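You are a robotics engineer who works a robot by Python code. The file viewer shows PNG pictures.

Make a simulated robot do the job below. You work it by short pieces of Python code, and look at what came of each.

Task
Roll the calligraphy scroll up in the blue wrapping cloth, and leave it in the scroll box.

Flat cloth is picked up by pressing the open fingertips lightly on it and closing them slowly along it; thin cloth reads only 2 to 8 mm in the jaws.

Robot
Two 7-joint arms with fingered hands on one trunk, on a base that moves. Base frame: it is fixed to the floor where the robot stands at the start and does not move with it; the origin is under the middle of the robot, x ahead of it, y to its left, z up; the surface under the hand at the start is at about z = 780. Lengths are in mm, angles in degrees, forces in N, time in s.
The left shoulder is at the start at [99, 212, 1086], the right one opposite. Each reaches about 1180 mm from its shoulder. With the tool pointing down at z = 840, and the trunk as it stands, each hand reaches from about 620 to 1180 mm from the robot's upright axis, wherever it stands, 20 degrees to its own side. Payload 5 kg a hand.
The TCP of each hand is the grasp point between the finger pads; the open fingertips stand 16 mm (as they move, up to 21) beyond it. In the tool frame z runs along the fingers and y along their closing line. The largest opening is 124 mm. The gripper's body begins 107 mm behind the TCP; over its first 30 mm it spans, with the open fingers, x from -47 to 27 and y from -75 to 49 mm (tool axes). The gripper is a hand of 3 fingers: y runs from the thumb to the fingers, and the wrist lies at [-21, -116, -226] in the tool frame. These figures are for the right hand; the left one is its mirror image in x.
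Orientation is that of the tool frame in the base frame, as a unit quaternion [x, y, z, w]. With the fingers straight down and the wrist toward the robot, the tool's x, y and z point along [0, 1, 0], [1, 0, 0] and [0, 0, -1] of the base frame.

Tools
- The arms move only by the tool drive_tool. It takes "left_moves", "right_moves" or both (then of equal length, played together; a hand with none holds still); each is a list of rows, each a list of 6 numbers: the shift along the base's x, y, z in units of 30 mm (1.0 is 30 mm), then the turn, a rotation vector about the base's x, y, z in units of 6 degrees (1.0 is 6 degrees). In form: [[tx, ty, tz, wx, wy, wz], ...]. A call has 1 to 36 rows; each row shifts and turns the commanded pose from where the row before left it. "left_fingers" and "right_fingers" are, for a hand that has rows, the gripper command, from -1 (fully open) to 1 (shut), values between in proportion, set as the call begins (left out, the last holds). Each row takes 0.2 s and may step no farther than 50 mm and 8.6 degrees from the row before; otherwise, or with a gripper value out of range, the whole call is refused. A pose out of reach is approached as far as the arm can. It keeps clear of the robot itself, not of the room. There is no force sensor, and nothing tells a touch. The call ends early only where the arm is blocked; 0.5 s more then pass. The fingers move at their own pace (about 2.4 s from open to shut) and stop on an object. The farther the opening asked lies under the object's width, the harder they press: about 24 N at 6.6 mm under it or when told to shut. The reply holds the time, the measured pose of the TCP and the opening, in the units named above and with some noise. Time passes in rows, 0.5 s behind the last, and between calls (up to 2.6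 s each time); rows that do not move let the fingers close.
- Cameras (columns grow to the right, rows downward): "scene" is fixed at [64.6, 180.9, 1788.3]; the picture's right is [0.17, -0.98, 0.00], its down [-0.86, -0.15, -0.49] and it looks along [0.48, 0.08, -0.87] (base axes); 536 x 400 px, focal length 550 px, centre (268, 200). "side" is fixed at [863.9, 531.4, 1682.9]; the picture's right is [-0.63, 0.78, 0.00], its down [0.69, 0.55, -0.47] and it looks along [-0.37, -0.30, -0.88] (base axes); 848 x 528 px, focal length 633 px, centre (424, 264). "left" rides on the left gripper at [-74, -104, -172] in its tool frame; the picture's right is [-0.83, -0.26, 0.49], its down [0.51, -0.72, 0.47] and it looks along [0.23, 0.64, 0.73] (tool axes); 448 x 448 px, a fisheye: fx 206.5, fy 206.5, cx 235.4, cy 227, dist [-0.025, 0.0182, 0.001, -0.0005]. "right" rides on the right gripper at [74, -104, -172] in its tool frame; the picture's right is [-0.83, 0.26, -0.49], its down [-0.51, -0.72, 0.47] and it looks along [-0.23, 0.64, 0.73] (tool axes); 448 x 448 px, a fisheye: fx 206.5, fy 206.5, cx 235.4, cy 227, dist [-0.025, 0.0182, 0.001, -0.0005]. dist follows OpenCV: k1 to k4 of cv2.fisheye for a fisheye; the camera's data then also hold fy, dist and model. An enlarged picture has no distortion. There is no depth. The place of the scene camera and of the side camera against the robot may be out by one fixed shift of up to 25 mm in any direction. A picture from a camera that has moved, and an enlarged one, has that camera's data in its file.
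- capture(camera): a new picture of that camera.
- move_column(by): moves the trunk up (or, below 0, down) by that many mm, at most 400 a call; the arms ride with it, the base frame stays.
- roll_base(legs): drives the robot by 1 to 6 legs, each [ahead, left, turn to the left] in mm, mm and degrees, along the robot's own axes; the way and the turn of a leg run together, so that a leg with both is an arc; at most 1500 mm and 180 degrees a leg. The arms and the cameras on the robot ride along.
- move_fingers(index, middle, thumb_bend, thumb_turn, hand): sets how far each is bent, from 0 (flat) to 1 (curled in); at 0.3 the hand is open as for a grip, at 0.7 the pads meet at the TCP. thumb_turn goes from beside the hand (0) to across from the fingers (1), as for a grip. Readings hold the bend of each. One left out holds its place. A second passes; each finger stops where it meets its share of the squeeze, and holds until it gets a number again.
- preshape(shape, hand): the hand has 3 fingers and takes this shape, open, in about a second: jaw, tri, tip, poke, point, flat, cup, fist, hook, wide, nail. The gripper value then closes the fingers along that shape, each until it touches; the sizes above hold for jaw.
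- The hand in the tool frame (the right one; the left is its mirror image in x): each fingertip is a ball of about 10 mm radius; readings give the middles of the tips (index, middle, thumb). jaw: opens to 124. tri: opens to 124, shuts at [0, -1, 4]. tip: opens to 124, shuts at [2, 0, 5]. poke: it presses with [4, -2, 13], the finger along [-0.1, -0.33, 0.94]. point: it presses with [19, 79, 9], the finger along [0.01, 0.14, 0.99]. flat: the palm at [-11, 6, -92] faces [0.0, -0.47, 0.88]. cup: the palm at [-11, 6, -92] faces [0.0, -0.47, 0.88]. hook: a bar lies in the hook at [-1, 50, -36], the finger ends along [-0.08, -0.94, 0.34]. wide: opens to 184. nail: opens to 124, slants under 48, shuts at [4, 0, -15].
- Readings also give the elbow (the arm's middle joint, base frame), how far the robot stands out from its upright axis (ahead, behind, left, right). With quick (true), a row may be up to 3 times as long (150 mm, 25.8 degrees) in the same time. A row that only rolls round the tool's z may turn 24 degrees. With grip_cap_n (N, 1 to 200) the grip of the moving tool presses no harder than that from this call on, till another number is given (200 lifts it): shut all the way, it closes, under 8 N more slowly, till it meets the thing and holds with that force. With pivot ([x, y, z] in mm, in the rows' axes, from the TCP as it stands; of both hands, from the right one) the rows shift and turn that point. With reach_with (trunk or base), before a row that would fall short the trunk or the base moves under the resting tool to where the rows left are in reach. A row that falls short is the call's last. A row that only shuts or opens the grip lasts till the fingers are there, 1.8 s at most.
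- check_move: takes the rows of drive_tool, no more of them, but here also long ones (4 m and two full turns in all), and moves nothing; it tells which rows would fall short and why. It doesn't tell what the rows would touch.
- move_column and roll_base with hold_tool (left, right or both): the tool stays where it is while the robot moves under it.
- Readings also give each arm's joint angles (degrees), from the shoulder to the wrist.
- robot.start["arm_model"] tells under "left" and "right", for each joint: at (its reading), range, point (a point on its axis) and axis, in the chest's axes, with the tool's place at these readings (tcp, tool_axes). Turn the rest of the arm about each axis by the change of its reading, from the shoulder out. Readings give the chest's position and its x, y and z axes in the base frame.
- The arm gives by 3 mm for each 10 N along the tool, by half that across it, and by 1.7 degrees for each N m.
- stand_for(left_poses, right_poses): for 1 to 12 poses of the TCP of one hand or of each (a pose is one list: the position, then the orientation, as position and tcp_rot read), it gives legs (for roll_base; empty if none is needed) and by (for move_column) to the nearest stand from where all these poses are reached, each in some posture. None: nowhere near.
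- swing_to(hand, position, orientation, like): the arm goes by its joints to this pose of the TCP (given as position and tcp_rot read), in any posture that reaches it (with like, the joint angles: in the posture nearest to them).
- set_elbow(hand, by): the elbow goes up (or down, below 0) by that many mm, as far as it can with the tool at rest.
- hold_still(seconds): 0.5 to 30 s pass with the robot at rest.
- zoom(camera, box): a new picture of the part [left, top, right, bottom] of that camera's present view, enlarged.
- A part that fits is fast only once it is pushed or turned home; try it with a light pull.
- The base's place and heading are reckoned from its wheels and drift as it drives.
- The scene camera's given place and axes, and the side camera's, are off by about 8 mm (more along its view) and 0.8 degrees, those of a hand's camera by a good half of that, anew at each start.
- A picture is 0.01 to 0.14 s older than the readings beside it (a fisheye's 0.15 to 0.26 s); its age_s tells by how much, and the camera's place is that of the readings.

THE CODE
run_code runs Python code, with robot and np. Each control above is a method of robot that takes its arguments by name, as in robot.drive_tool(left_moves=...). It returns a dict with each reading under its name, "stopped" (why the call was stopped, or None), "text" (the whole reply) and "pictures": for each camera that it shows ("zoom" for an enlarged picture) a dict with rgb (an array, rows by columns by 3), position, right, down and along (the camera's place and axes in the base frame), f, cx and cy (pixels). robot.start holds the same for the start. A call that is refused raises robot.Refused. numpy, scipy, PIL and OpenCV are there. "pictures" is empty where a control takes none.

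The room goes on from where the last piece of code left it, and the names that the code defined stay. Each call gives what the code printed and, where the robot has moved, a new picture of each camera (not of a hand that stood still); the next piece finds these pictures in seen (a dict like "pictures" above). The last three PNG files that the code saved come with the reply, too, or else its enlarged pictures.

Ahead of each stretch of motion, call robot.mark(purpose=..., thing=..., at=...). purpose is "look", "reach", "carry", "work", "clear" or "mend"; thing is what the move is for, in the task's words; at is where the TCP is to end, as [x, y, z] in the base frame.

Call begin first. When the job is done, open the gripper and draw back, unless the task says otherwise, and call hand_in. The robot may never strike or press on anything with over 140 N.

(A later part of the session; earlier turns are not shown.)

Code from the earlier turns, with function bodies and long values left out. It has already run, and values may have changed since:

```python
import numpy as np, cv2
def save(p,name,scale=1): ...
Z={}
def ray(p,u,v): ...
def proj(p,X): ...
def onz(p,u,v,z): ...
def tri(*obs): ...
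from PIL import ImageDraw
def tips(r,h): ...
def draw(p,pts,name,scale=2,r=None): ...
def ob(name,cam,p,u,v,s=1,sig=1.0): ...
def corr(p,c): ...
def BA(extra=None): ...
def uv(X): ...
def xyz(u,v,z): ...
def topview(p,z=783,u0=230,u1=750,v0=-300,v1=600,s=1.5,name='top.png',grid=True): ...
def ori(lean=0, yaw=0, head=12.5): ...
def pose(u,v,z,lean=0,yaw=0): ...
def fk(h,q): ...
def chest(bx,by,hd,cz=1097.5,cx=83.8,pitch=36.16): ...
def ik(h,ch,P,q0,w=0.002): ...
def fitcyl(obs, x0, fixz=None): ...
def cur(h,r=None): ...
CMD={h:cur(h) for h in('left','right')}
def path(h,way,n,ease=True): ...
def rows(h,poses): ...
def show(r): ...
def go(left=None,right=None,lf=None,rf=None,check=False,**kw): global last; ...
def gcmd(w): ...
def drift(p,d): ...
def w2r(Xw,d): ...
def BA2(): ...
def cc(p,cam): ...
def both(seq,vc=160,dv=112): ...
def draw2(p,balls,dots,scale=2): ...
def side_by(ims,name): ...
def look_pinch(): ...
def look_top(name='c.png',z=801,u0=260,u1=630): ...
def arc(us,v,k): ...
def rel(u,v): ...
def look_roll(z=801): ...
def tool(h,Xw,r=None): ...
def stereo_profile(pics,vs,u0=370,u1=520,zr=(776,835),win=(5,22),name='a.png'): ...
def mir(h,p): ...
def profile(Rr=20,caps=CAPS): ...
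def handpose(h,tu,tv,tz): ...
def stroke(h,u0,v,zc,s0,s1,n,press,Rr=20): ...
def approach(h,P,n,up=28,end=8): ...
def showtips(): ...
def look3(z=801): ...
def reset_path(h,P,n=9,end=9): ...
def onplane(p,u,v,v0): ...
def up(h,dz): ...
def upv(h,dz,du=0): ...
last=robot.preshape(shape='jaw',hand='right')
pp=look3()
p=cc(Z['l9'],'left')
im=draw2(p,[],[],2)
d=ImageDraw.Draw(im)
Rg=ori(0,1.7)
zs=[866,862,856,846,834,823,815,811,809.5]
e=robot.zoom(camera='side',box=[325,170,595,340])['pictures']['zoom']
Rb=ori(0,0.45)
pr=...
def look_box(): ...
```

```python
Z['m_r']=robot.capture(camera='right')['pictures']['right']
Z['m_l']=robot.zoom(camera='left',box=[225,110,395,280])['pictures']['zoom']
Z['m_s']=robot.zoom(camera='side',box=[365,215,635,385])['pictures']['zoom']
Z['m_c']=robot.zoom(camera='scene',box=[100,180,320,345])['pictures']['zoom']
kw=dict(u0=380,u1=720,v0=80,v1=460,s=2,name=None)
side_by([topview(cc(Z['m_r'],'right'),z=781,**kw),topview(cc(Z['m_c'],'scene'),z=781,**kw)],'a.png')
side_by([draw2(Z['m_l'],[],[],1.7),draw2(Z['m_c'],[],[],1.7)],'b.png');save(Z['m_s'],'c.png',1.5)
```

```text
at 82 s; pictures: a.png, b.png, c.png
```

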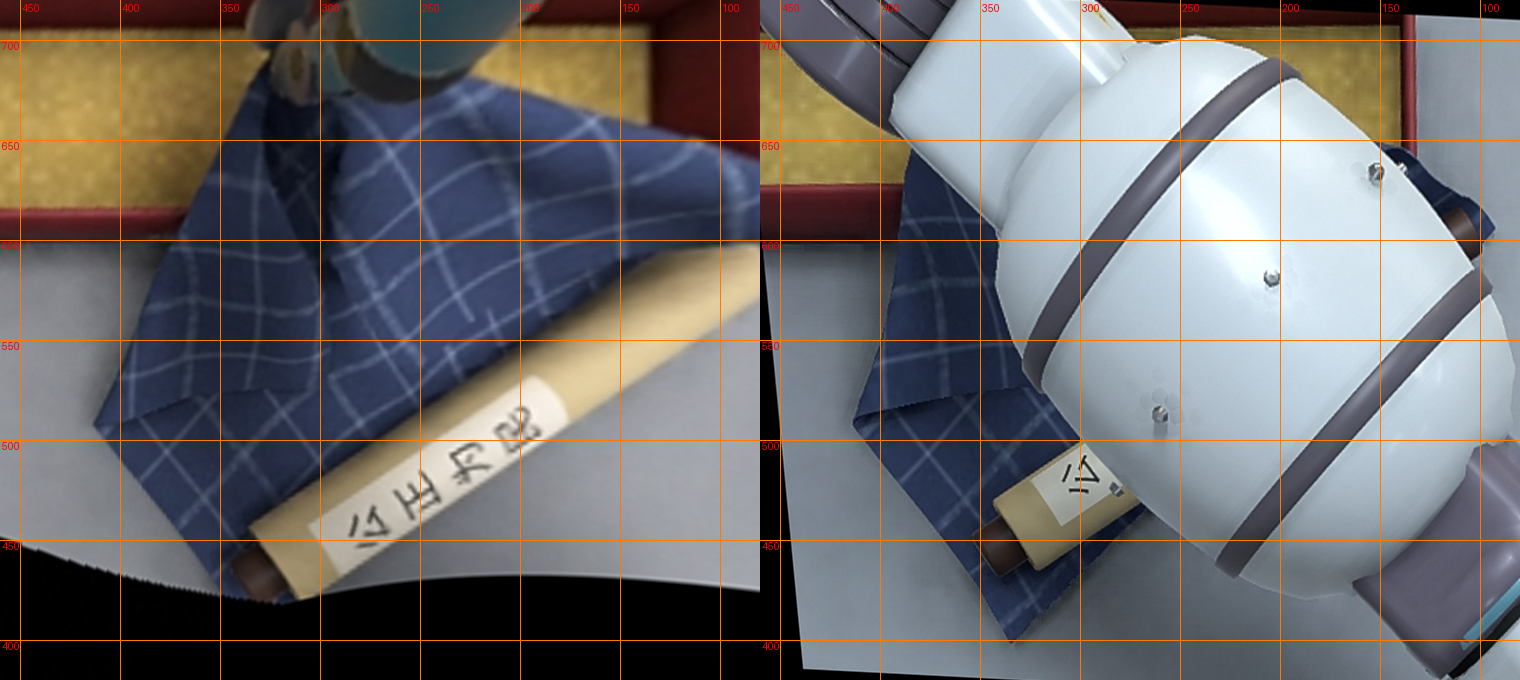

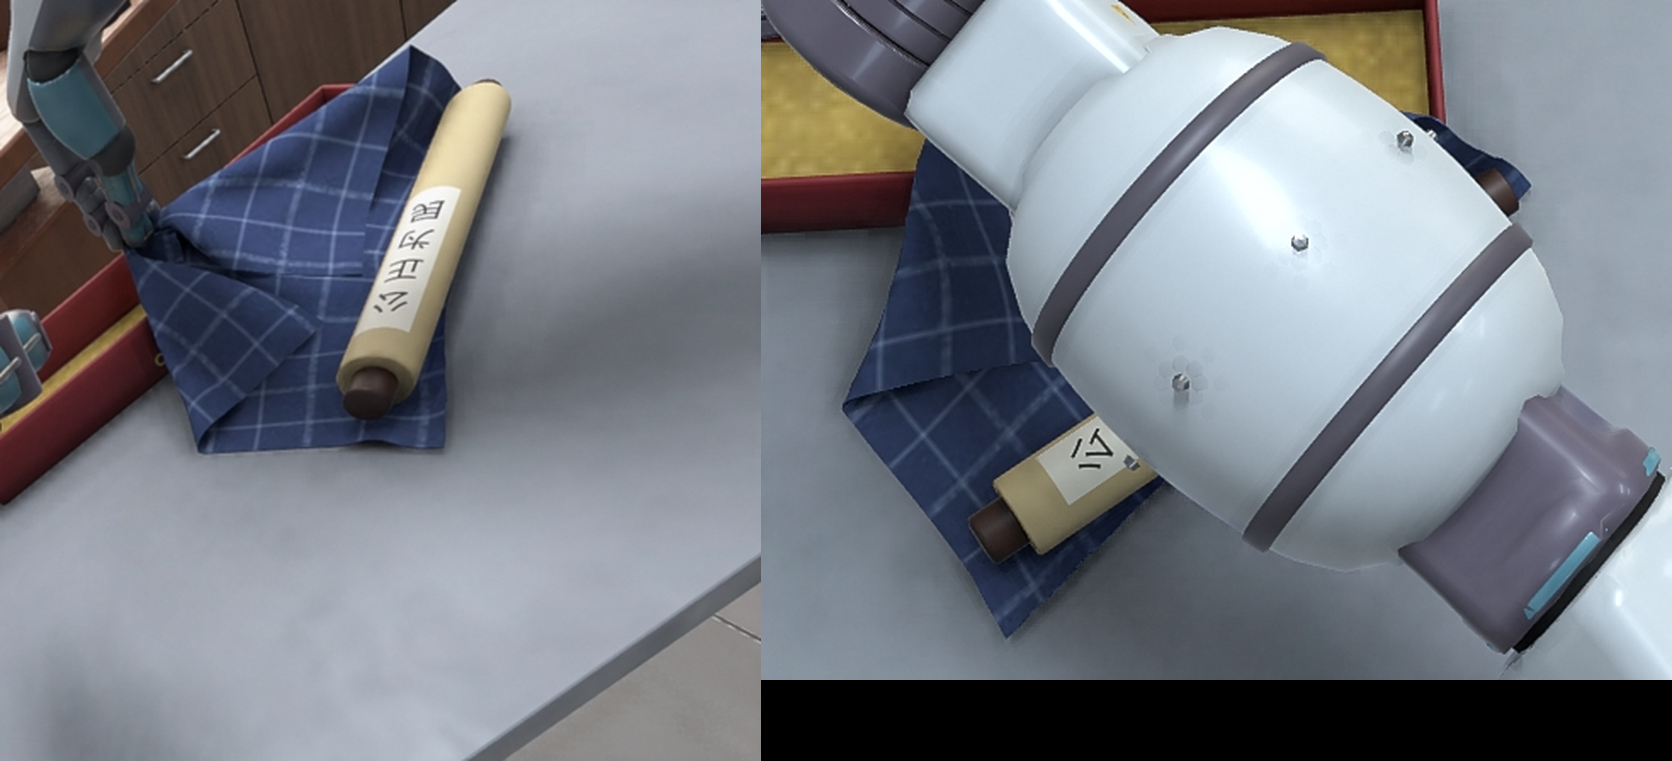

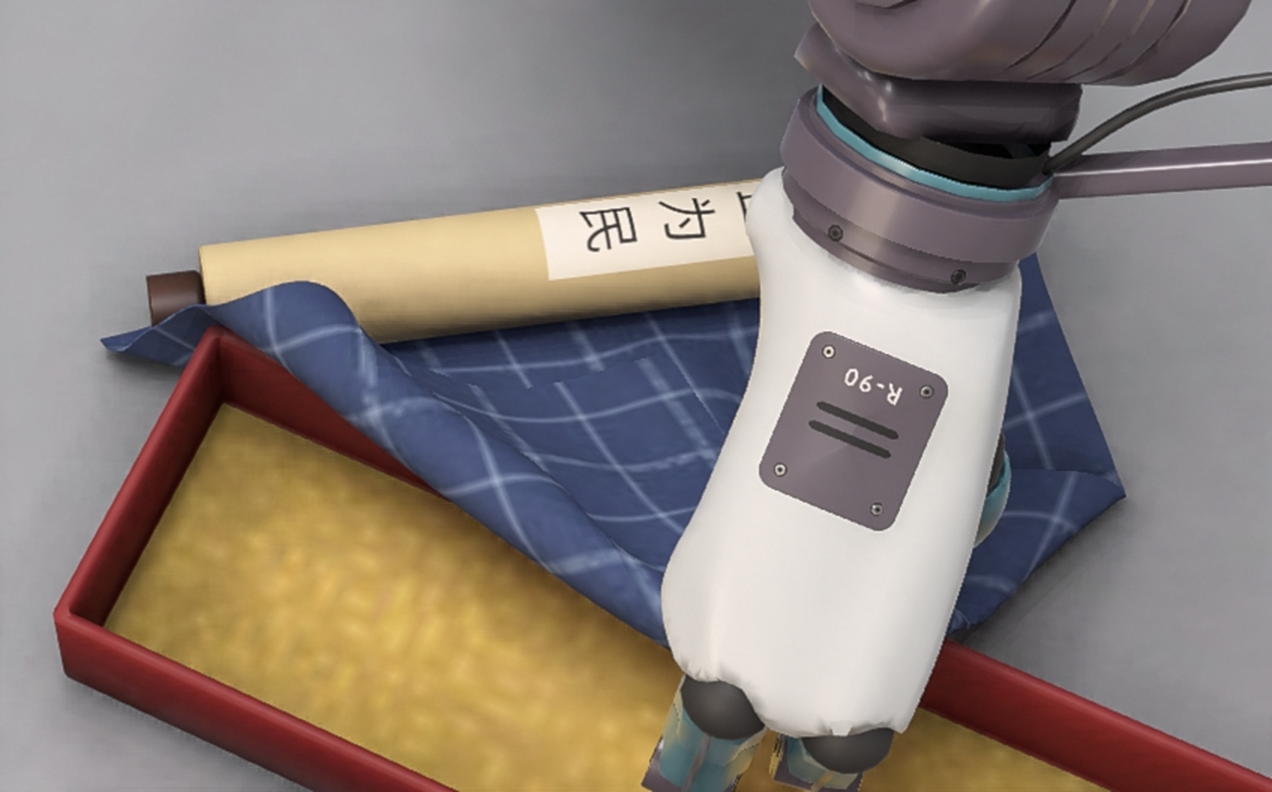

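```python
ms,ml,mc=cc(Z['m_s'],'side'),cc(Z['m_l'],'left'),cc(Z['m_c'],'scene')
ob_=[(ms,215/1.5,244/1.5),(ms,765/1.5,180/1.5),(ms,400/1.5,341/1.5),(ms,745/1.5,299/1.5),(ml,343/1.7,362/1.7),(ml,452/1.7,98/1.7),(ml,417/1.7,375/1.7),(ml,508/1.7,112/1.7),(mc,(1002-761)/1.7,475/1.7),(mc,(1090-761)/1.7,419/1.7),(mc,(1045-761)/1.7,552/1.7),(mc,(1158-761)/1.7,481/1.7)]
x,res=fitcyl(ob_,[515,-0.65,800,19,224]);print(x[0],x[2],x[3],'yaw',np.degrees(np.arctan(-x[1])),res)
eR=uv(onz(ms,149/1.5,297/1.5,x[2]));eL=uv(onz(ml,366/1.7,400/1.7,x[2]));eL2=uv(onz(mc,(983-761)/1.7,538/1.7,x[2]))
print(eR,eL,eL2,np.linalg.norm(eR-eL),(eR+(eL+eL2)/2)/2)
print('NL',uv(onz(ml,444/1.7,448/1.7,781)),uv(onz(mc,(1007-761)/1.7,638/1.7,781)))
print('edge',uv(onz(mc,(1100-761)/1.7,552/1.7,781)),uv(onz(mc,(1150-761)/1.7,497/1.7,781)),'side',uv(onz(mc,(845-761)/1.7,408/1.7,781)))
```

```text
516.4256979033823 798.1857270174761 18.9869493973682 yaw 33.79430974803903 [ 0.6 -0.2  0.1  0.3  0.4 -0.5 -1.3 -1.4  0.3 -0.6  0.1  2.2]
[590.4 103.3 798.2] [441.7 338.5 798.2] [437.8 343.5 798.2] 278.29393622032813 [515.1 222.2 798.2]
NL [400.  332.8 781. ] [398.3 334.2 781. ]
edge [434.6 295.  781. ] [458.8 273.3 781. ] side [508.  412.3 781. ]
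at 82 s; pictures: none, as the robot has not moved
```

```python
c=np.array(last['chest position']);ch=(c,np.array(last['chest axes']).T)
def P7(u,v,z,l=0,y=0): return list(xyz(u,v,z))+list(ori(l,y).as_quat())
q0=np.array(last['left_joint angles'])
tgt=P7(370,480,915,0,25)
for like in ([100,45,-60,120,45,-88,60],[70,60,-30,125,45,-80,50]):
    q1,e,pts=ik('left',ch,tgt,np.array(like,float),w=0.1);print(q1.round(),e,uv(pts[3]).round())
    for t in np.linspace(0,1,6):
        p,R,pts=fk('left',q0*(1-t)+q1*t);print('   ',uv(ch[1]@p+c).round(),'elbow',uv(ch[1]@pts[3]+c).round())
for start in (q0,np.array([100,45,-60,120,45,-88,60.])):
    q=start
    for P in [tgt,P7(445,325,796,0,43),P7(360,424,810,0,43),P7(520,290,1060),P7(335,290,796),P7(465,271,820,-14),P7(250,278,752,22,-22),P7(467,278,738,22,-22)]:
        q,e,pts=ik('left',ch,P,q,w=0.1);print('left',uv(P[:3]).round(),q.round(),round(e,1),'elbow',uv(pts[3]).round())
q=np.array(last['right_joint angles'])
for P in [P7(515,225,804,0,34),P7(645,-50,804),P7(514,245,796,0,43),P7(520,30,1060),P7(335,30,796)]:
    q,e,pts=ik('right',ch,P,q,w=0.1);print('right',uv(P[:3]).round(),q.round(),round(e,1),'elbow',uv(pts[3]).round())
```

```text
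[ 103.   56.  -56.  122.   49. -104.   76.] 0.08740757620700337 [ 28. 801. 995.]
    [338. 540. 906.] elbow [-129.  875. 1192.]
    [317. 650. 904.] elbow [-197.  896. 1139.]
    [303. 682. 877.] elbow [-211.  899. 1059.]
    [316. 644. 855.] elbow [-165.  884.  989.]
    [345. 565. 865.] elbow [-75. 850. 961.]
    [370. 480. 915.] elbow [ 28. 801. 995.]
[  90.   48.  -37.  122.   40. -112.   66.] 0.2175242586711977 [ 39. 762. 913.]
    [338. 540. 906.] elbow [-129.  875. 1192.]
    [319. 658. 906.] elbow [-199.  898. 1126.]
    [302. 700. 878.] elbow [-215.  897. 1034.]
    [313. 668. 852.] elbow [-170.  874.  948.]
    [343. 585. 861.] elbow [-76. 828. 901.]
    [370. 480. 915.] elbow [ 39. 762. 913.]
left [370. 480. 915.] [-10. 129.  43. 122.  68. -68.  97.] 0.2 elbow [  -1.  778. 1293.]
left [445. 325. 796.] [-46. 147.  72. 105.  59. -91. 117.] 0.8 elbow [ 168.  653. 1133.]
left [360. 424. 810.] [-42. 132.  69. 121.  57. -92. 118.] 0.1 elbow [  91.  754. 1147.]
left [ 520.  290. 1060.] [-33. 146.  84.  92.  76. -76.  60.] 0.4 elbow [ 139.  663. 1233.]
left [335. 290. 796.] [-49. 136.  75. 125.  49. -75.  90.] 0.3 elbow [ 115.  732. 1113.]
left [465. 271. 820.] [-49. 146.  81.  96.  72. -73.  66.] 0.3 elbow [ 165.  660. 1119.]
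left [250. 278. 752.] [-66. 124.  73. 141.   4. -64.  87.] 0.5 elbow [  38.  799. 1016.]
left [467. 278. 738.] [-59. 134.  73. 111.  15. -43.  83.] 0.2 elbow [ 105.  742. 1046.]
left [370. 480. 915.] [ 103.   56.  -56.  122.   49. -104.   76.] 0.1 elbow [ 28. 801. 995.]
left [445. 325. 796.] [ 102.   32.  -67.  105.   34. -113.   97.] 0.2 elbow [144. 645. 928.]
left [360. 424. 810.] [ 100.   47.  -65.  121.   39. -113.  100.] 0.1 elbow [ 70. 750. 946.]
left [ 520.  290. 1060.] [122.  30. -59.  92.  55. -97.  50.] 0.3 elbow [ 182.  631. 1075.]
left [335. 290. 796.] [ 99.  43. -68. 125.  39. -93.  72.] 0.2 elbow [ 88. 724. 930.]
left [465. 271. 820.] [106.  31. -65.  96.  55. -93.  56.] 0.2 elbow [157. 642. 959.]
left [250. 278. 752.] [ 81.  56. -70. 141.   8. -67.  66.] 0.4 elbow [-30. 797. 885.]
left [467. 278. 738.] [ 92.  46. -70. 111.  22. -50.  55.] 0.2 elbow [ 53. 739. 895.]
right [515. 225. 804.] [103.  27. -64.  91.  55. -70.  22.] 0.2 elbow [ 160. -194.  931.]
right [645. -50. 804.] [105.  36. -60.  72.  50. -69.  31.] 0.0 elbow [ 134. -259.  960.]
right [514. 245. 796.] [103.  26. -64.  88.  61. -67.  12.] 0.1 elbow [ 165. -182.  931.]
right [ 520.   30. 1060.] [120.  38. -57.  93.  58. -95.  44.] 0.1 elbow [ 143. -275. 1068.]
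right [335.  30. 796.] [ 96.  55. -64. 127.  43. -85.  65.] 0.2 elbow [  14. -378.  952.]
at 82 s; pictures: none, as the robot has not moved
```

```python
CMD['right']=cur('right')
Rk=ori(0,33.8)
robot.mark(purpose='mend',thing='calligraphy scroll',at=[float(a) for a in xyz(517,227,804)])
p0=CMD['right']
pr=[(p0[0]+[0,0,-4],p0[1]),(p0[0]+[0,0,-6],p0[1]),(p0[0]+[0,0,-2],p0[1])]+path('right',[(xyz(645,333,888),ori(0,3)),(xyz(560,262,892),ori(0,25)),(xyz(517,227,858),Rk)],11)
go(None,pr,check=True)
r=go(None,pr,rf=gcmd(54))
Z['n_r']=robot.zoom(camera='right',box=[75,125,365,415])['pictures']['zoom'];save(Z['n_r'],'b.png',2)
Z['n_l']=robot.zoom(camera='left',box=[225,110,395,280])['pictures']['zoom'];save(Z['n_l'],'c.png',2)
Z['n_s']=robot.zoom(camera='side',box=[365,215,635,385])['pictures']['zoom'];save(Z['n_s'],'a.png',1.5)
```

```text
right_moves max step 25.541129625730388 5.106917539019262
every row is in reach
right fingertips at the last pose, as now bent (base frame): [[450.0, 343.0, 853.0], [466.0, 324.0, 855.0], [447.0, 326.0, 855.0]]
t 85.4 stopped None
left uvz [338.4 539.5 906.4] cmd [340. 540. 905.] rot [ -0.8  -8.2 -10. ] w 118.8 bend [0.0, 0.0, 0.7, 0.0] q [-2.5, 106.4, 35.9, 126.9, 62.4, -46.1, 53.6]
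right uvz [515.3 225.2 857.1] cmd [517. 227. 858.] rot [ 0.1 -0.3 33.6] w 52.6 bend [0.53, 0.52, 0.55, 1.0] q [105.4, 26.6, -60.4, 91.3, 56.7, -74.7, 22.5]
at 85 s; pictures: scene, right, side, b.png, c.png, a.png
```

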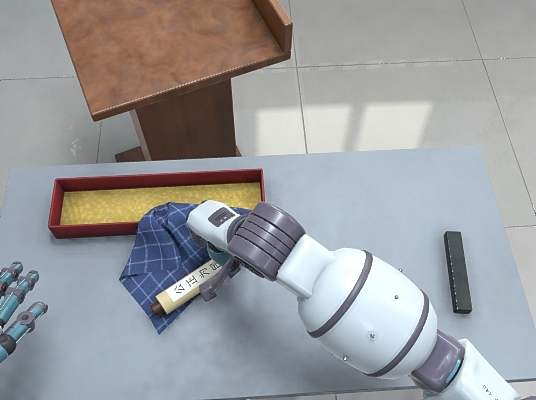

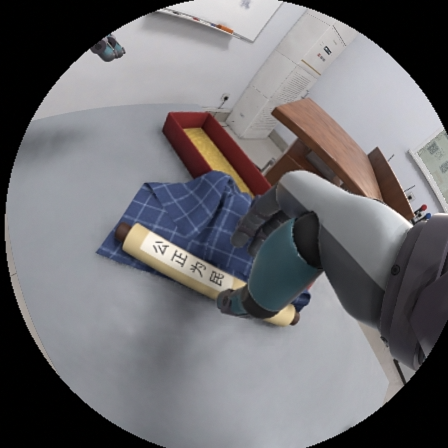

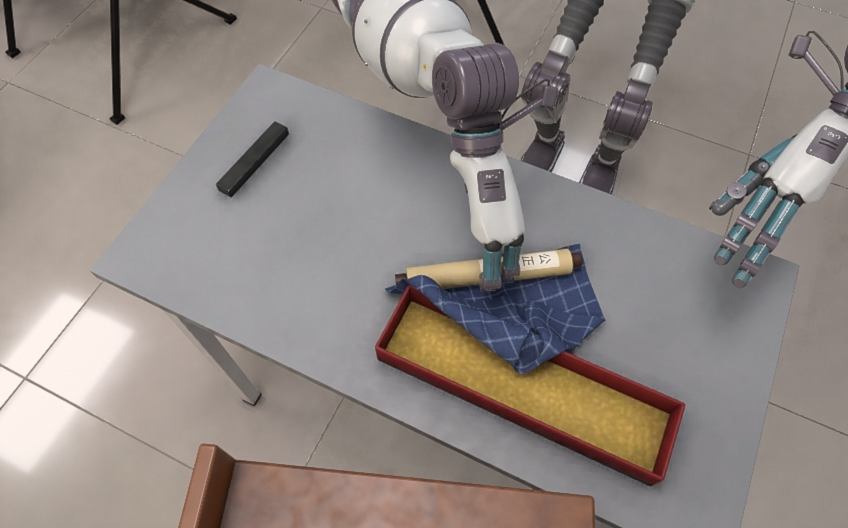

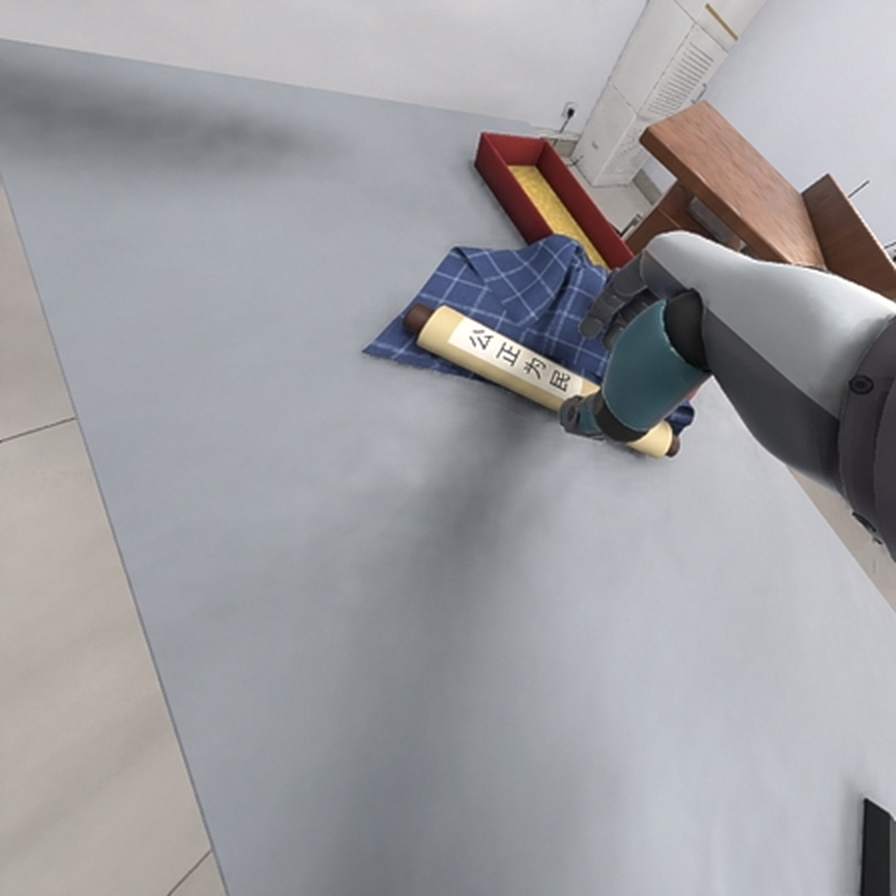

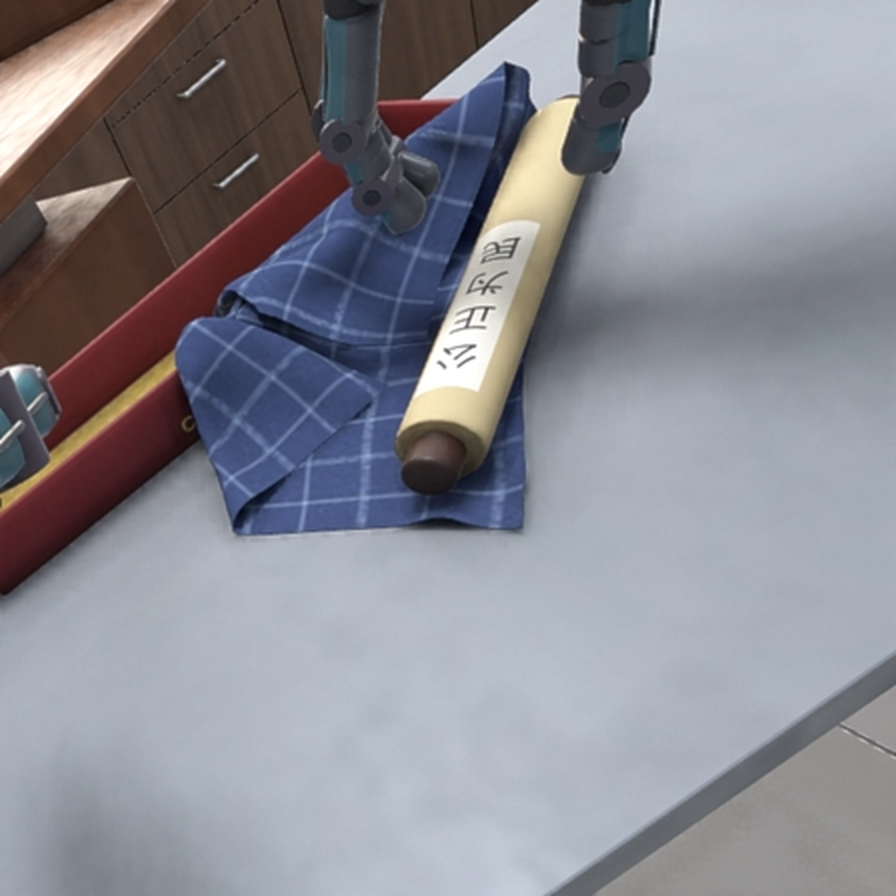

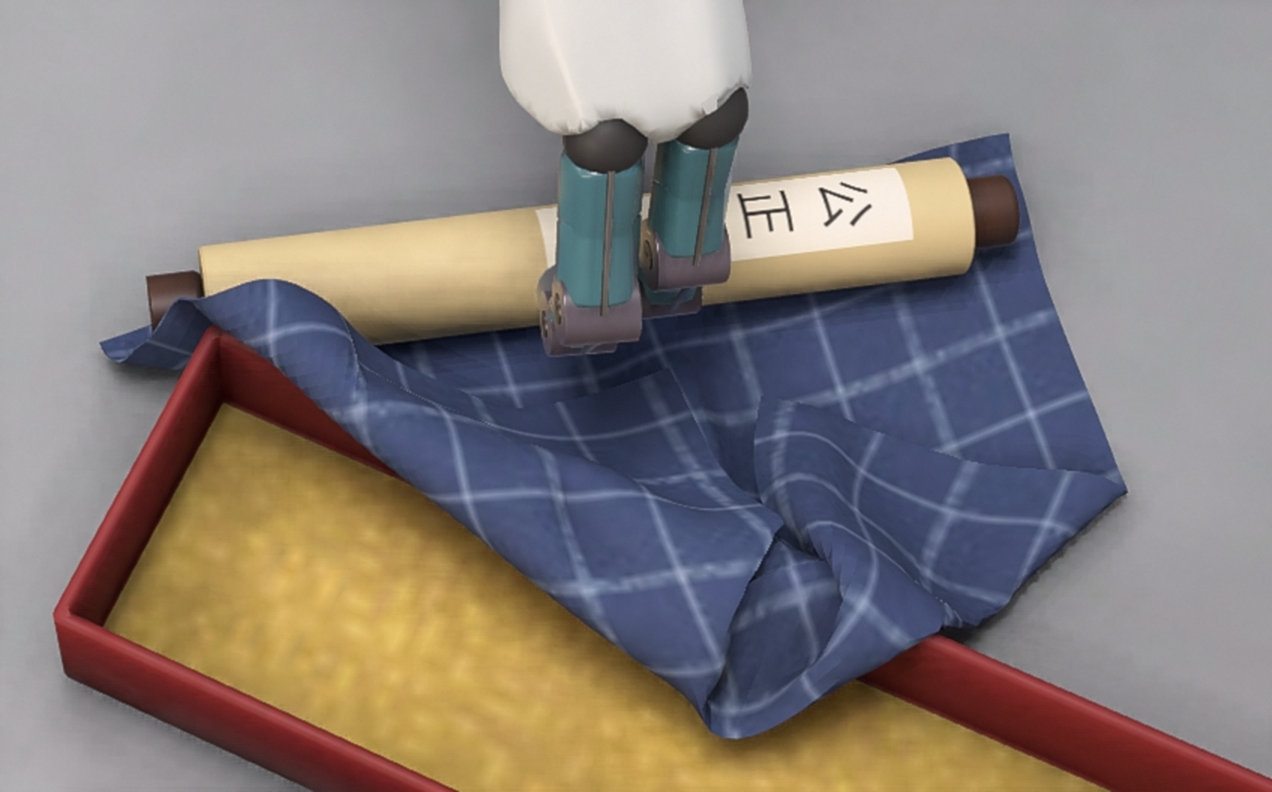

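```python
ns=cc(Z['n_s'],'side');print(uv(onz(ns,149/1.5,297/1.5,799)),uv(onz(ns,1019/1.5,209/1.5,799)))
CMD['right']=cur('right');Rk=ori(0,33.8)
robot.mark(purpose='mend',thing='calligraphy scroll',at=[float(a) for a in xyz(517,226,803)])
pr=path('right',[(xyz(517,226,803),Rk)],6)
r=go(None,pr)
r=go(None,[pr[-1]],rf=1,grip_cap_n=18);showtips()
pr=path('right',[(xyz(507,219,838),Rk)],4)
r=go(None,pr);showtips()
```

```text
[590.7 103.5 799. ] [435.5 347.3 799. ]
t 87.1 stopped None
left uvz [338.3 539.8 906.3] cmd [340. 540. 905.] rot [ -0.8  -8.2 -10. ] w 118.8 bend [0.0, 0.0, 0.7, 0.0] q [-2.6, 106.5, 35.9, 126.9, 62.4, -46.1, 53.7]
right uvz [516.4 228.  803.7] cmd [517. 226. 803.] rot [-0.3  0.5 33.8] w 52.6 bend [0.53, 0.52, 0.55, 1.0] q [102.5, 26.4, -62.3, 89.7, 55.0, -71.3, 21.5]
t 88.6 stopped None
left uvz [338.4 539.7 906.2] cmd [340. 540. 905.] rot [ -0.9  -8.1 -10. ] w 118.8 bend [0.0, 0.0, 0.7, 0.0] q [-2.6, 106.5, 35.9, 126.9, 62.4, -46.1, 53.7]
right uvz [516.4 228.1 803.3] cmd [517. 226. 803.] rot [-0.3  0.5 33.8] w 34.6 bend [0.62, 0.62, 0.57, 1.0] q [102.5, 26.4, -62.3, 89.7, 54.9, -71.4, 21.5]
left tips [[446.2, 503.6, 953.7], [465.9, 532.9, 948.5], [388.9, 479.4, 973.9]] [[-17.0, 118.0, -31.1], [15.2, 131.4, -24.1], [-50.9, 69.1, -58.4]]
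right tips [[530.3, 249.1, 798.9], [544.4, 227.9, 797.9], [490.4, 210.0, 800.8]] [[9.7, 23.3, 4.1], [-15.8, 23.2, 5.2], [-0.6, -31.7, 2.8]]
t 89.9 stopped None
left uvz [338.2 539.8 906.3] cmd [340. 540. 905.] rot [ -0.8  -8.2 -10. ] w 118.8 bend [0.0, 0.0, 0.7, 0.0] q [-2.6, 106.5, 35.9, 126.9, 62.4, -46.1, 53.7]
right uvz [507.4 220.  838.2] cmd [507. 219. 838.] rot [-0.3  0.5 33.8] w 23.2 bend [0.71, 0.7, 0.63, 1.0] q [104.0, 27.4, -60.8, 92.2, 56.4, -74.3, 22.2]
left tips [[446.0, 503.6, 953.9], [465.6, 532.9, 948.8], [388.6, 479.3, 974.0]] [[-17.0, 118.0, -31.1], [15.2, 131.4, -24.1], [-50.9, 69.1, -58.4]]
right tips [[510.5, 231.4, 836.8], [526.1, 214.9, 836.1], [498.0, 215.9, 839.1]] [[7.8, 8.9, 1.3], [-14.6, 12.7, 2.0], [1.9, -10.1, -0.8]]
at 90 s; pictures: scene, right, side
```

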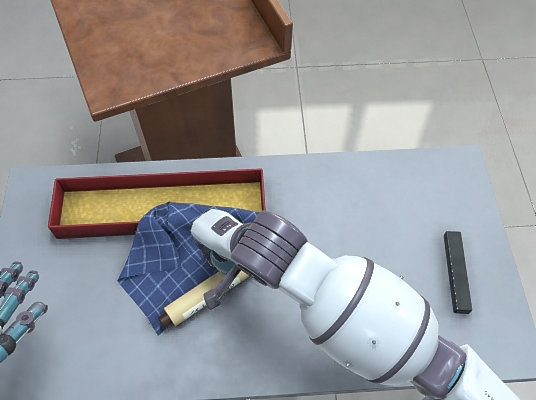

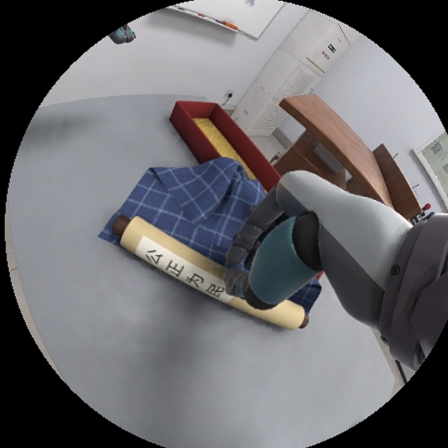

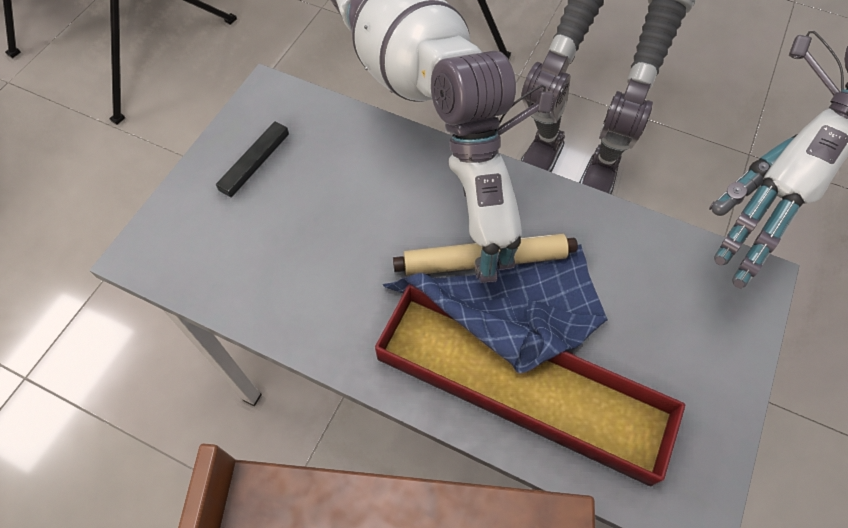

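```python
Z['n_r']=robot.zoom(camera='right',box=[150,190,310,350])['pictures']['zoom'];save(Z['n_r'],'b.png',2)
Z['n_l']=robot.zoom(camera='left',box=[225,110,395,280])['pictures']['zoom'];save(Z['n_l'],'c.png',2)
Z['n_s']=robot.zoom(camera='side',box=[365,215,635,385])['pictures']['zoom'];save(Z['n_s'],'a.png',1.5)
r=robot.capture(camera='scene');print(r['text'])
```

```text
taken
at 90 s; pictures: b.png, c.png, a.png
```

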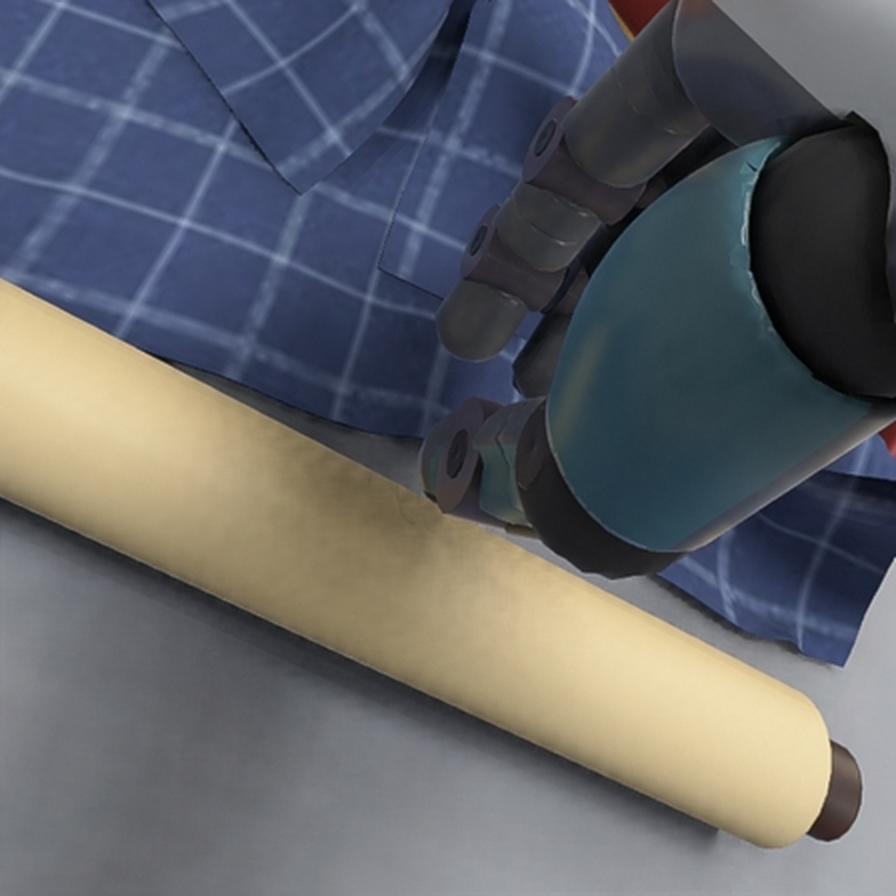

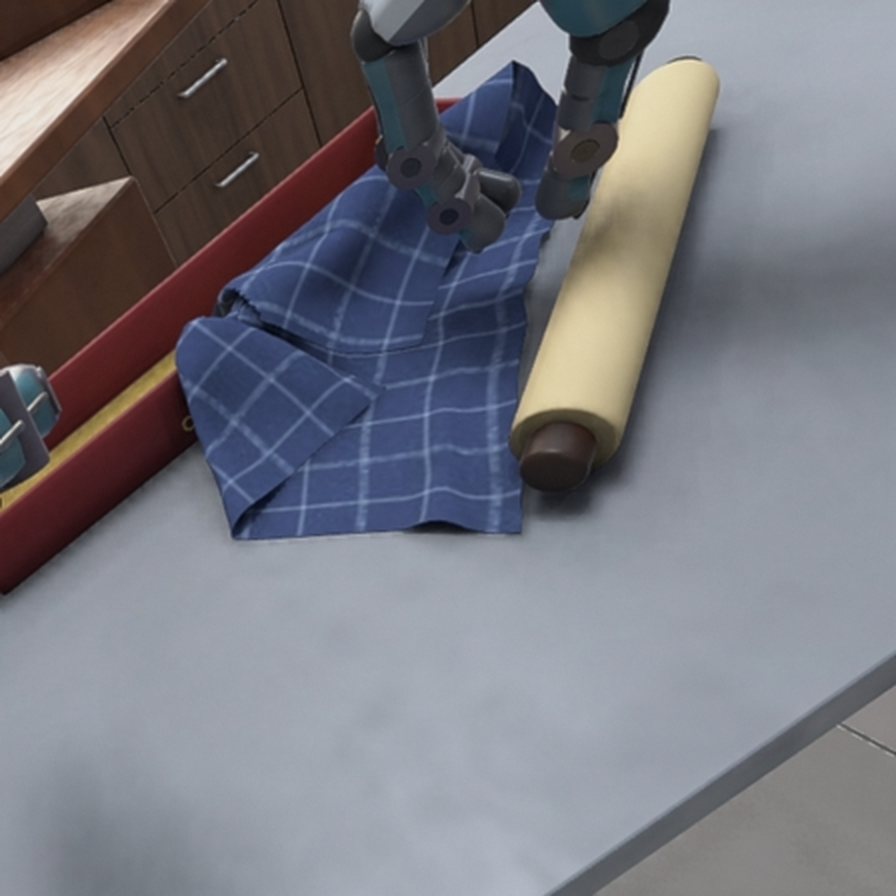

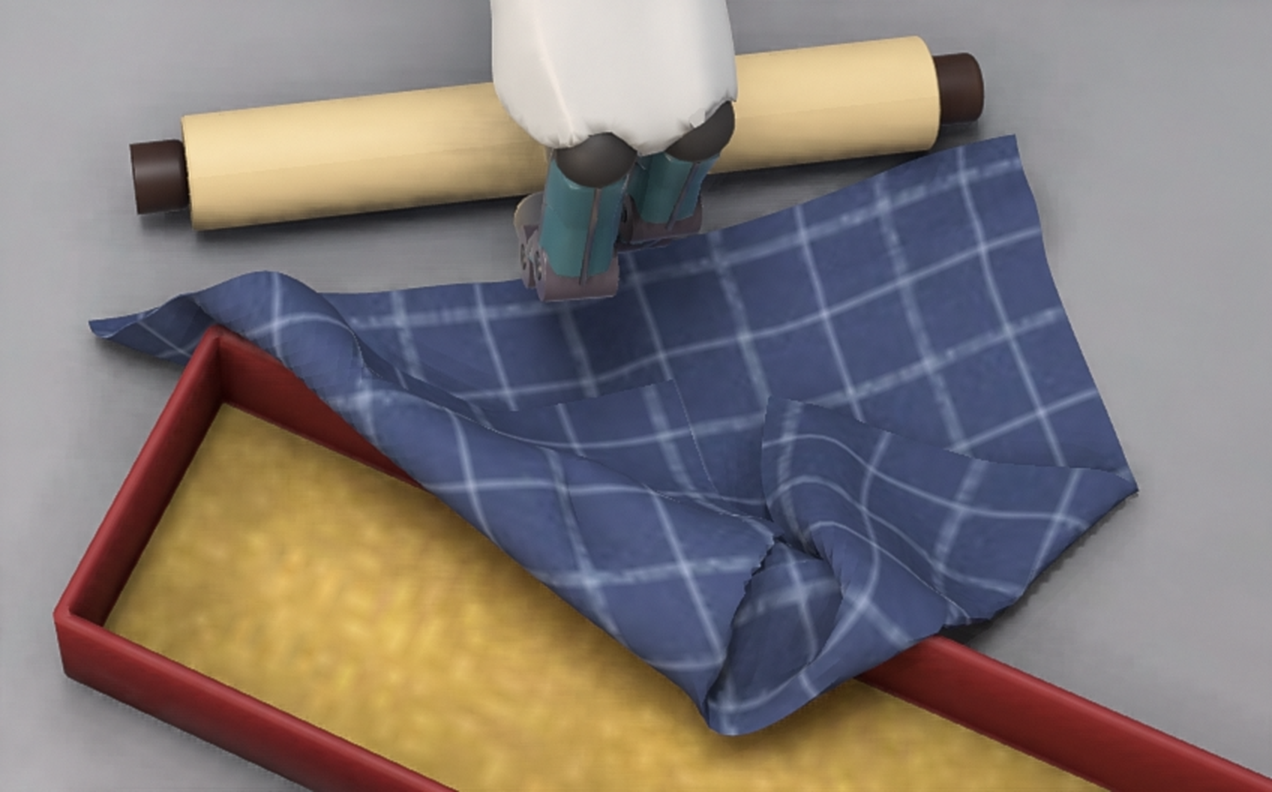

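```python
import time
r1_=robot.capture(camera='side');p1=r1_['pictures']['side']
Z['o_s']=robot.zoom(camera='side',box=[340,150,640,340])['pictures']['zoom'];save(Z['o_s'],'a.png',1.5)
Z['o_l']=robot.zoom(camera='left',box=[260,100,440,280])['pictures']['zoom'];save(Z['o_l'],'c.png',2)
r2_=robot.capture(camera='right');save(r2_['pictures']['right'],'b.png',2)
print(r1_.get('clock'),r2_.get('clock'),r2_.keys())
```

```text
None None dict_keys(['stopped', 'text', 'taken', 'pictures'])
at 90 s; pictures: a.png, c.png, b.png
```

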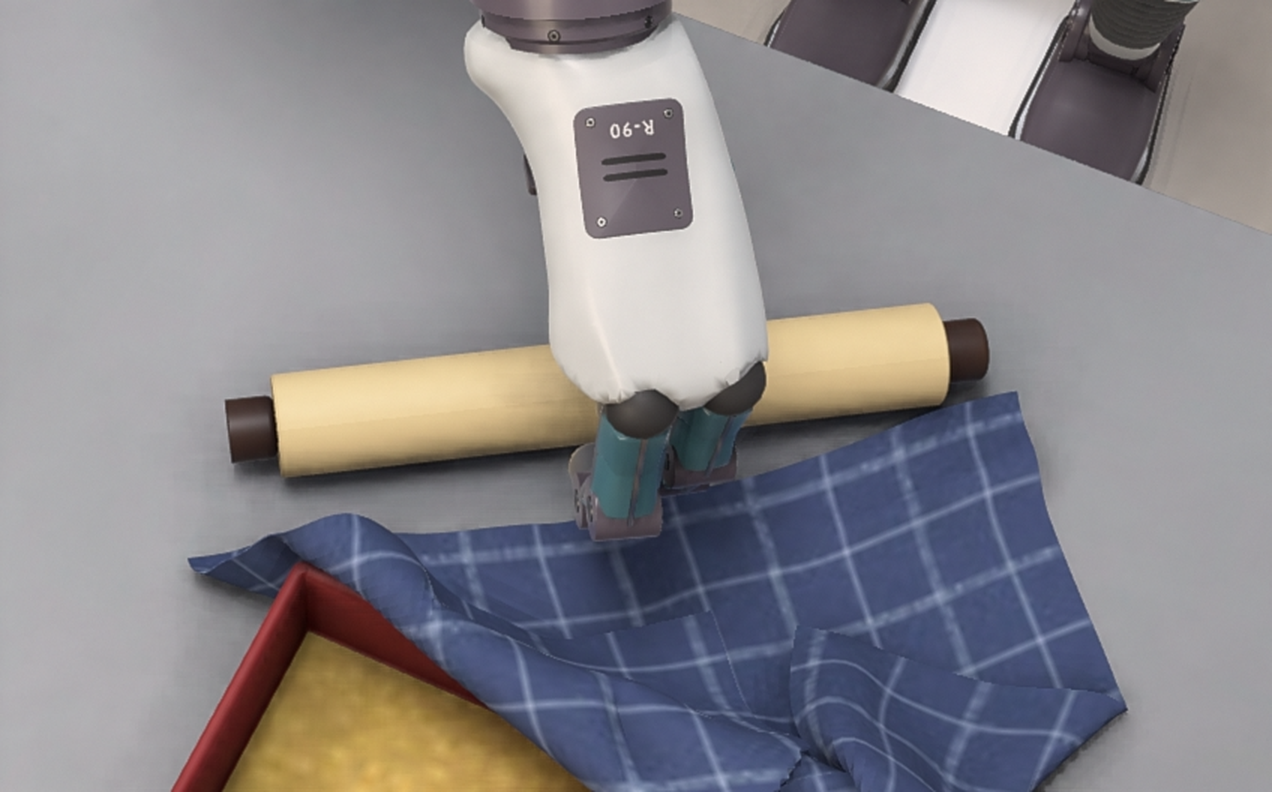

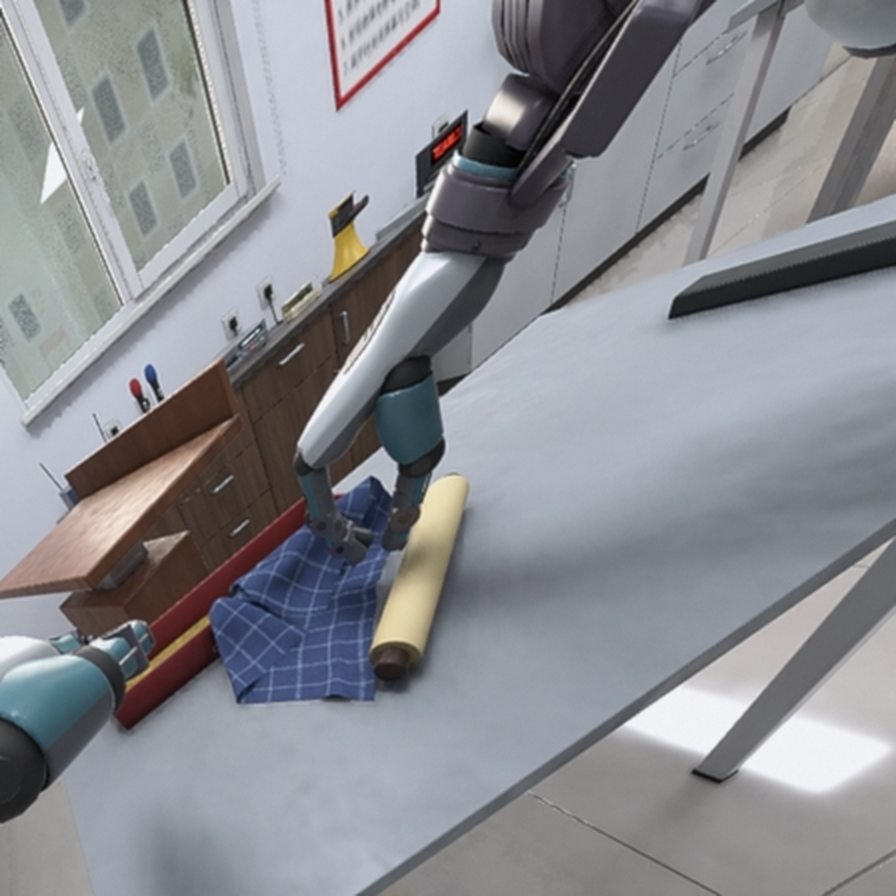

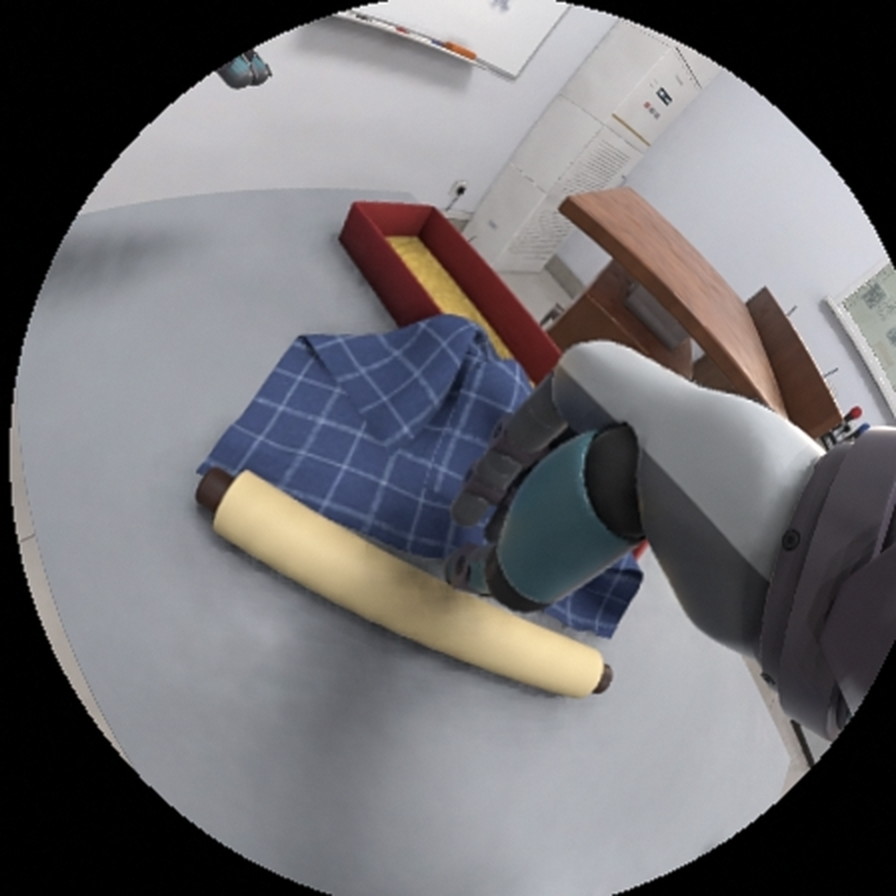

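```python
t=robot.check_move(right_moves=[[0,0,0,0,0,0]])['text'];print(t,last['right_position'])
os_,ol=cc(Z['o_s'],'side'),cc(Z['n_l'],'left');nr=cc(Z['n_r'],'right')
ob_=[(os_,285/1.5,374/1.5),(os_,925/1.5,304/1.5),(os_,290/1.5,476/1.5),(os_,938/1.5,406/1.5),(ol,520/2,408/2),(ol,636/2,85/2),(ol,622/2,440/2),(ol,718/2,100/2),(nr,10/2,283/2),(nr,800/2,690/2),(nr,10/2,502/2),(nr,750/2,840/2)]
x,res=fitcyl(ob_,[470,-0.65,800,19,200]);print(x[0],x[2],x[3],'yaw',np.degrees(np.arctan(-x[1])),res)
eR=uv(onz(os_,229/1.5,431/1.5,x[2]));eL=uv(onz(os_,989/1.5,348/1.5,x[2]));print(eR,eL,(eR+eL)/2,np.linalg.norm(eR-eL))
topview(os_,z=781,u0=370,u1=690,v0=60,v1=450,s=2.5,name='a.png')
```

```text
every row is in reach
right fingertips at the last pose, as now bent (base frame): [[450.0, 339.0, 833.0], [465.0, 321.0, 834.0], [439.0, 316.0, 835.0]] [447.8, 324.6, 838.2]
475.86634366495855 800.5063025330743 19.002751204816466 yaw 33.20697068101806 [ 0.   0.1 -0.1  0.6 -0.8 -2.   0.9  1.3  0.7  1.6 -0.6 -1.8]
[554.4  79.5 800.5] [396.7 320.9 800.5] [475.6 200.2 800.5] 288.3505999297231
at 90 s; pictures: scene, right, side, a.png
```

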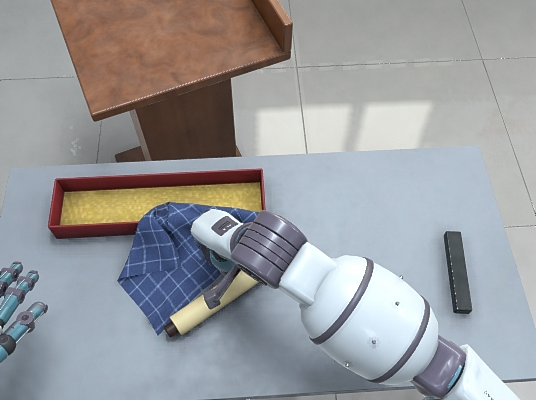

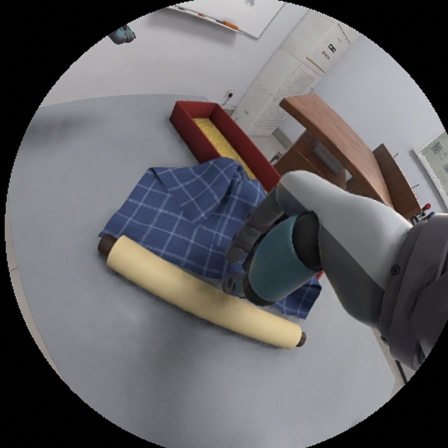

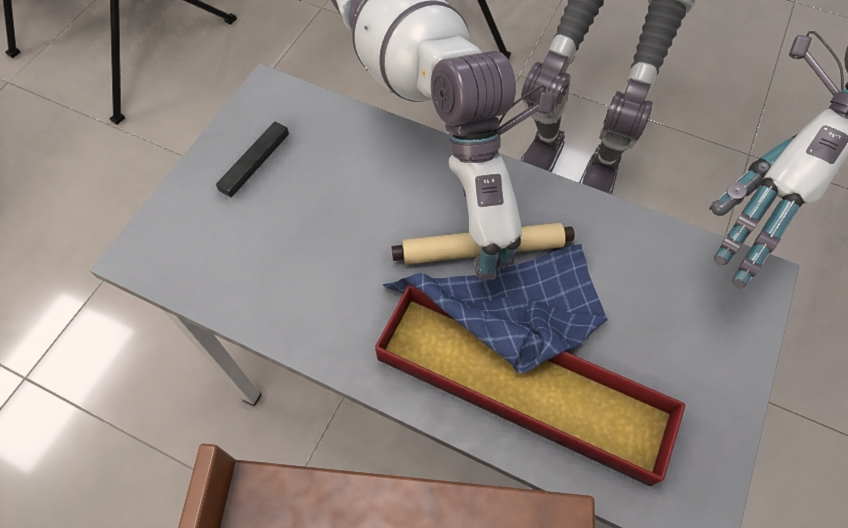

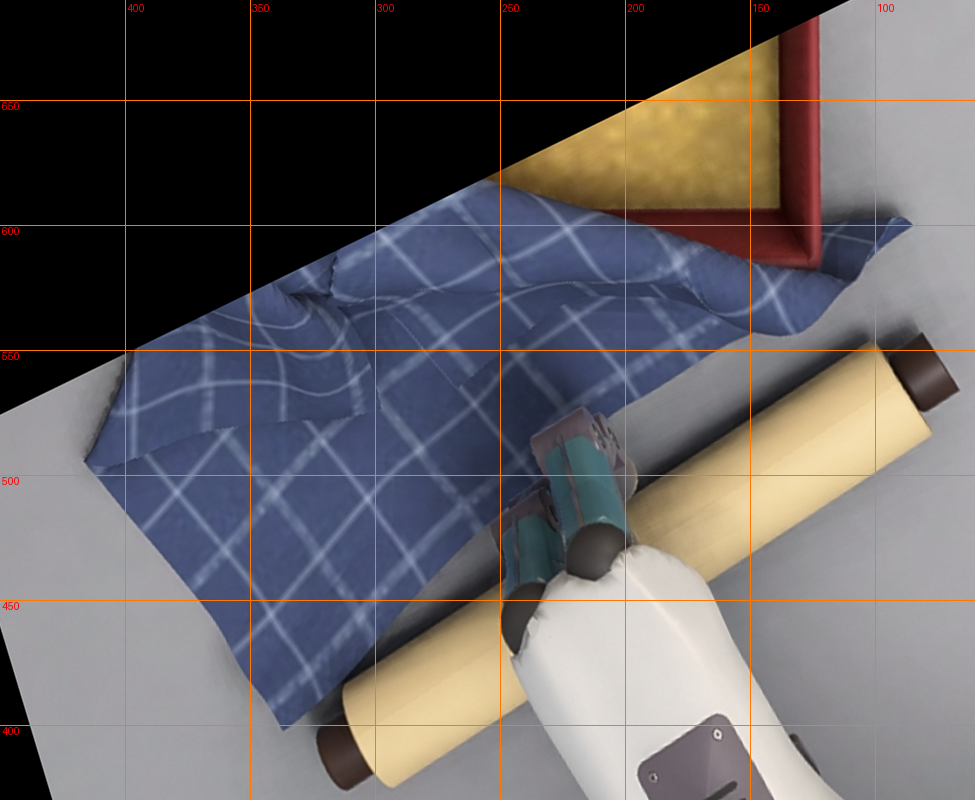

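```python
CMD['right']=cur('right');Rk=ori(0,33.2)
ek=np.array([np.cos(np.radians(33.2)),np.sin(np.radians(33.2))]);es=np.array([-ek[1],ek[0]])
cpt=np.array([475.6,200.2])+2.5*ek+3*es
robot.mark(purpose='mend',thing='calligraphy scroll',at=[float(a) for a in xyz(*cpt,797)])
pr=path('right',[(xyz(*cpt,840),Rk)],4)
r=go(None,pr,rf=gcmd(66));showtips()
Z['o_s']=robot.zoom(camera='side',box=[340,150,640,340])['pictures']['zoom'];save(Z['o_s'],'a.png',1.5)
Z['o_l']=robot.zoom(camera='left',box=[260,130,380,250])['pictures']['zoom'];save(Z['o_l'],'c.png',2)
```

```text
t 91.8 stopped None
left uvz [338.3 539.8 906.3] cmd [340. 540. 905.] rot [ -0.8  -8.2 -10. ] w 118.8 bend [0.0, 0.0, 0.7, 0.0] q [-2.5, 106.4, 35.9, 126.9, 62.4, -46.1, 53.7]
right uvz [476.5 204.6 839.3] cmd [476.  204.1 840. ] rot [ 0.2 -0.  33.3] w 62.3 bend [0.49, 0.49, 0.5, 1.0] q [102.9, 31.3, -60.8, 98.8, 56.3, -74.8, 25.5]
left tips [[446.1, 503.6, 953.9], [465.7, 532.8, 948.8], [388.7, 479.3, 974.0]] [[-17.0, 118.0, -31.1], [15.2, 131.4, -24.1], [-50.9, 69.1, -58.4]]
right tips [[507.7, 234.5, 833.8], [520.5, 215.0, 834.6], [440.5, 180.9, 835.8]] [[7.8, 42.5, 5.6], [-15.5, 42.5, 4.7], [-0.1, -43.1, 3.5]]
at 92 s; pictures: scene, right, side, a.png, c.png
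```

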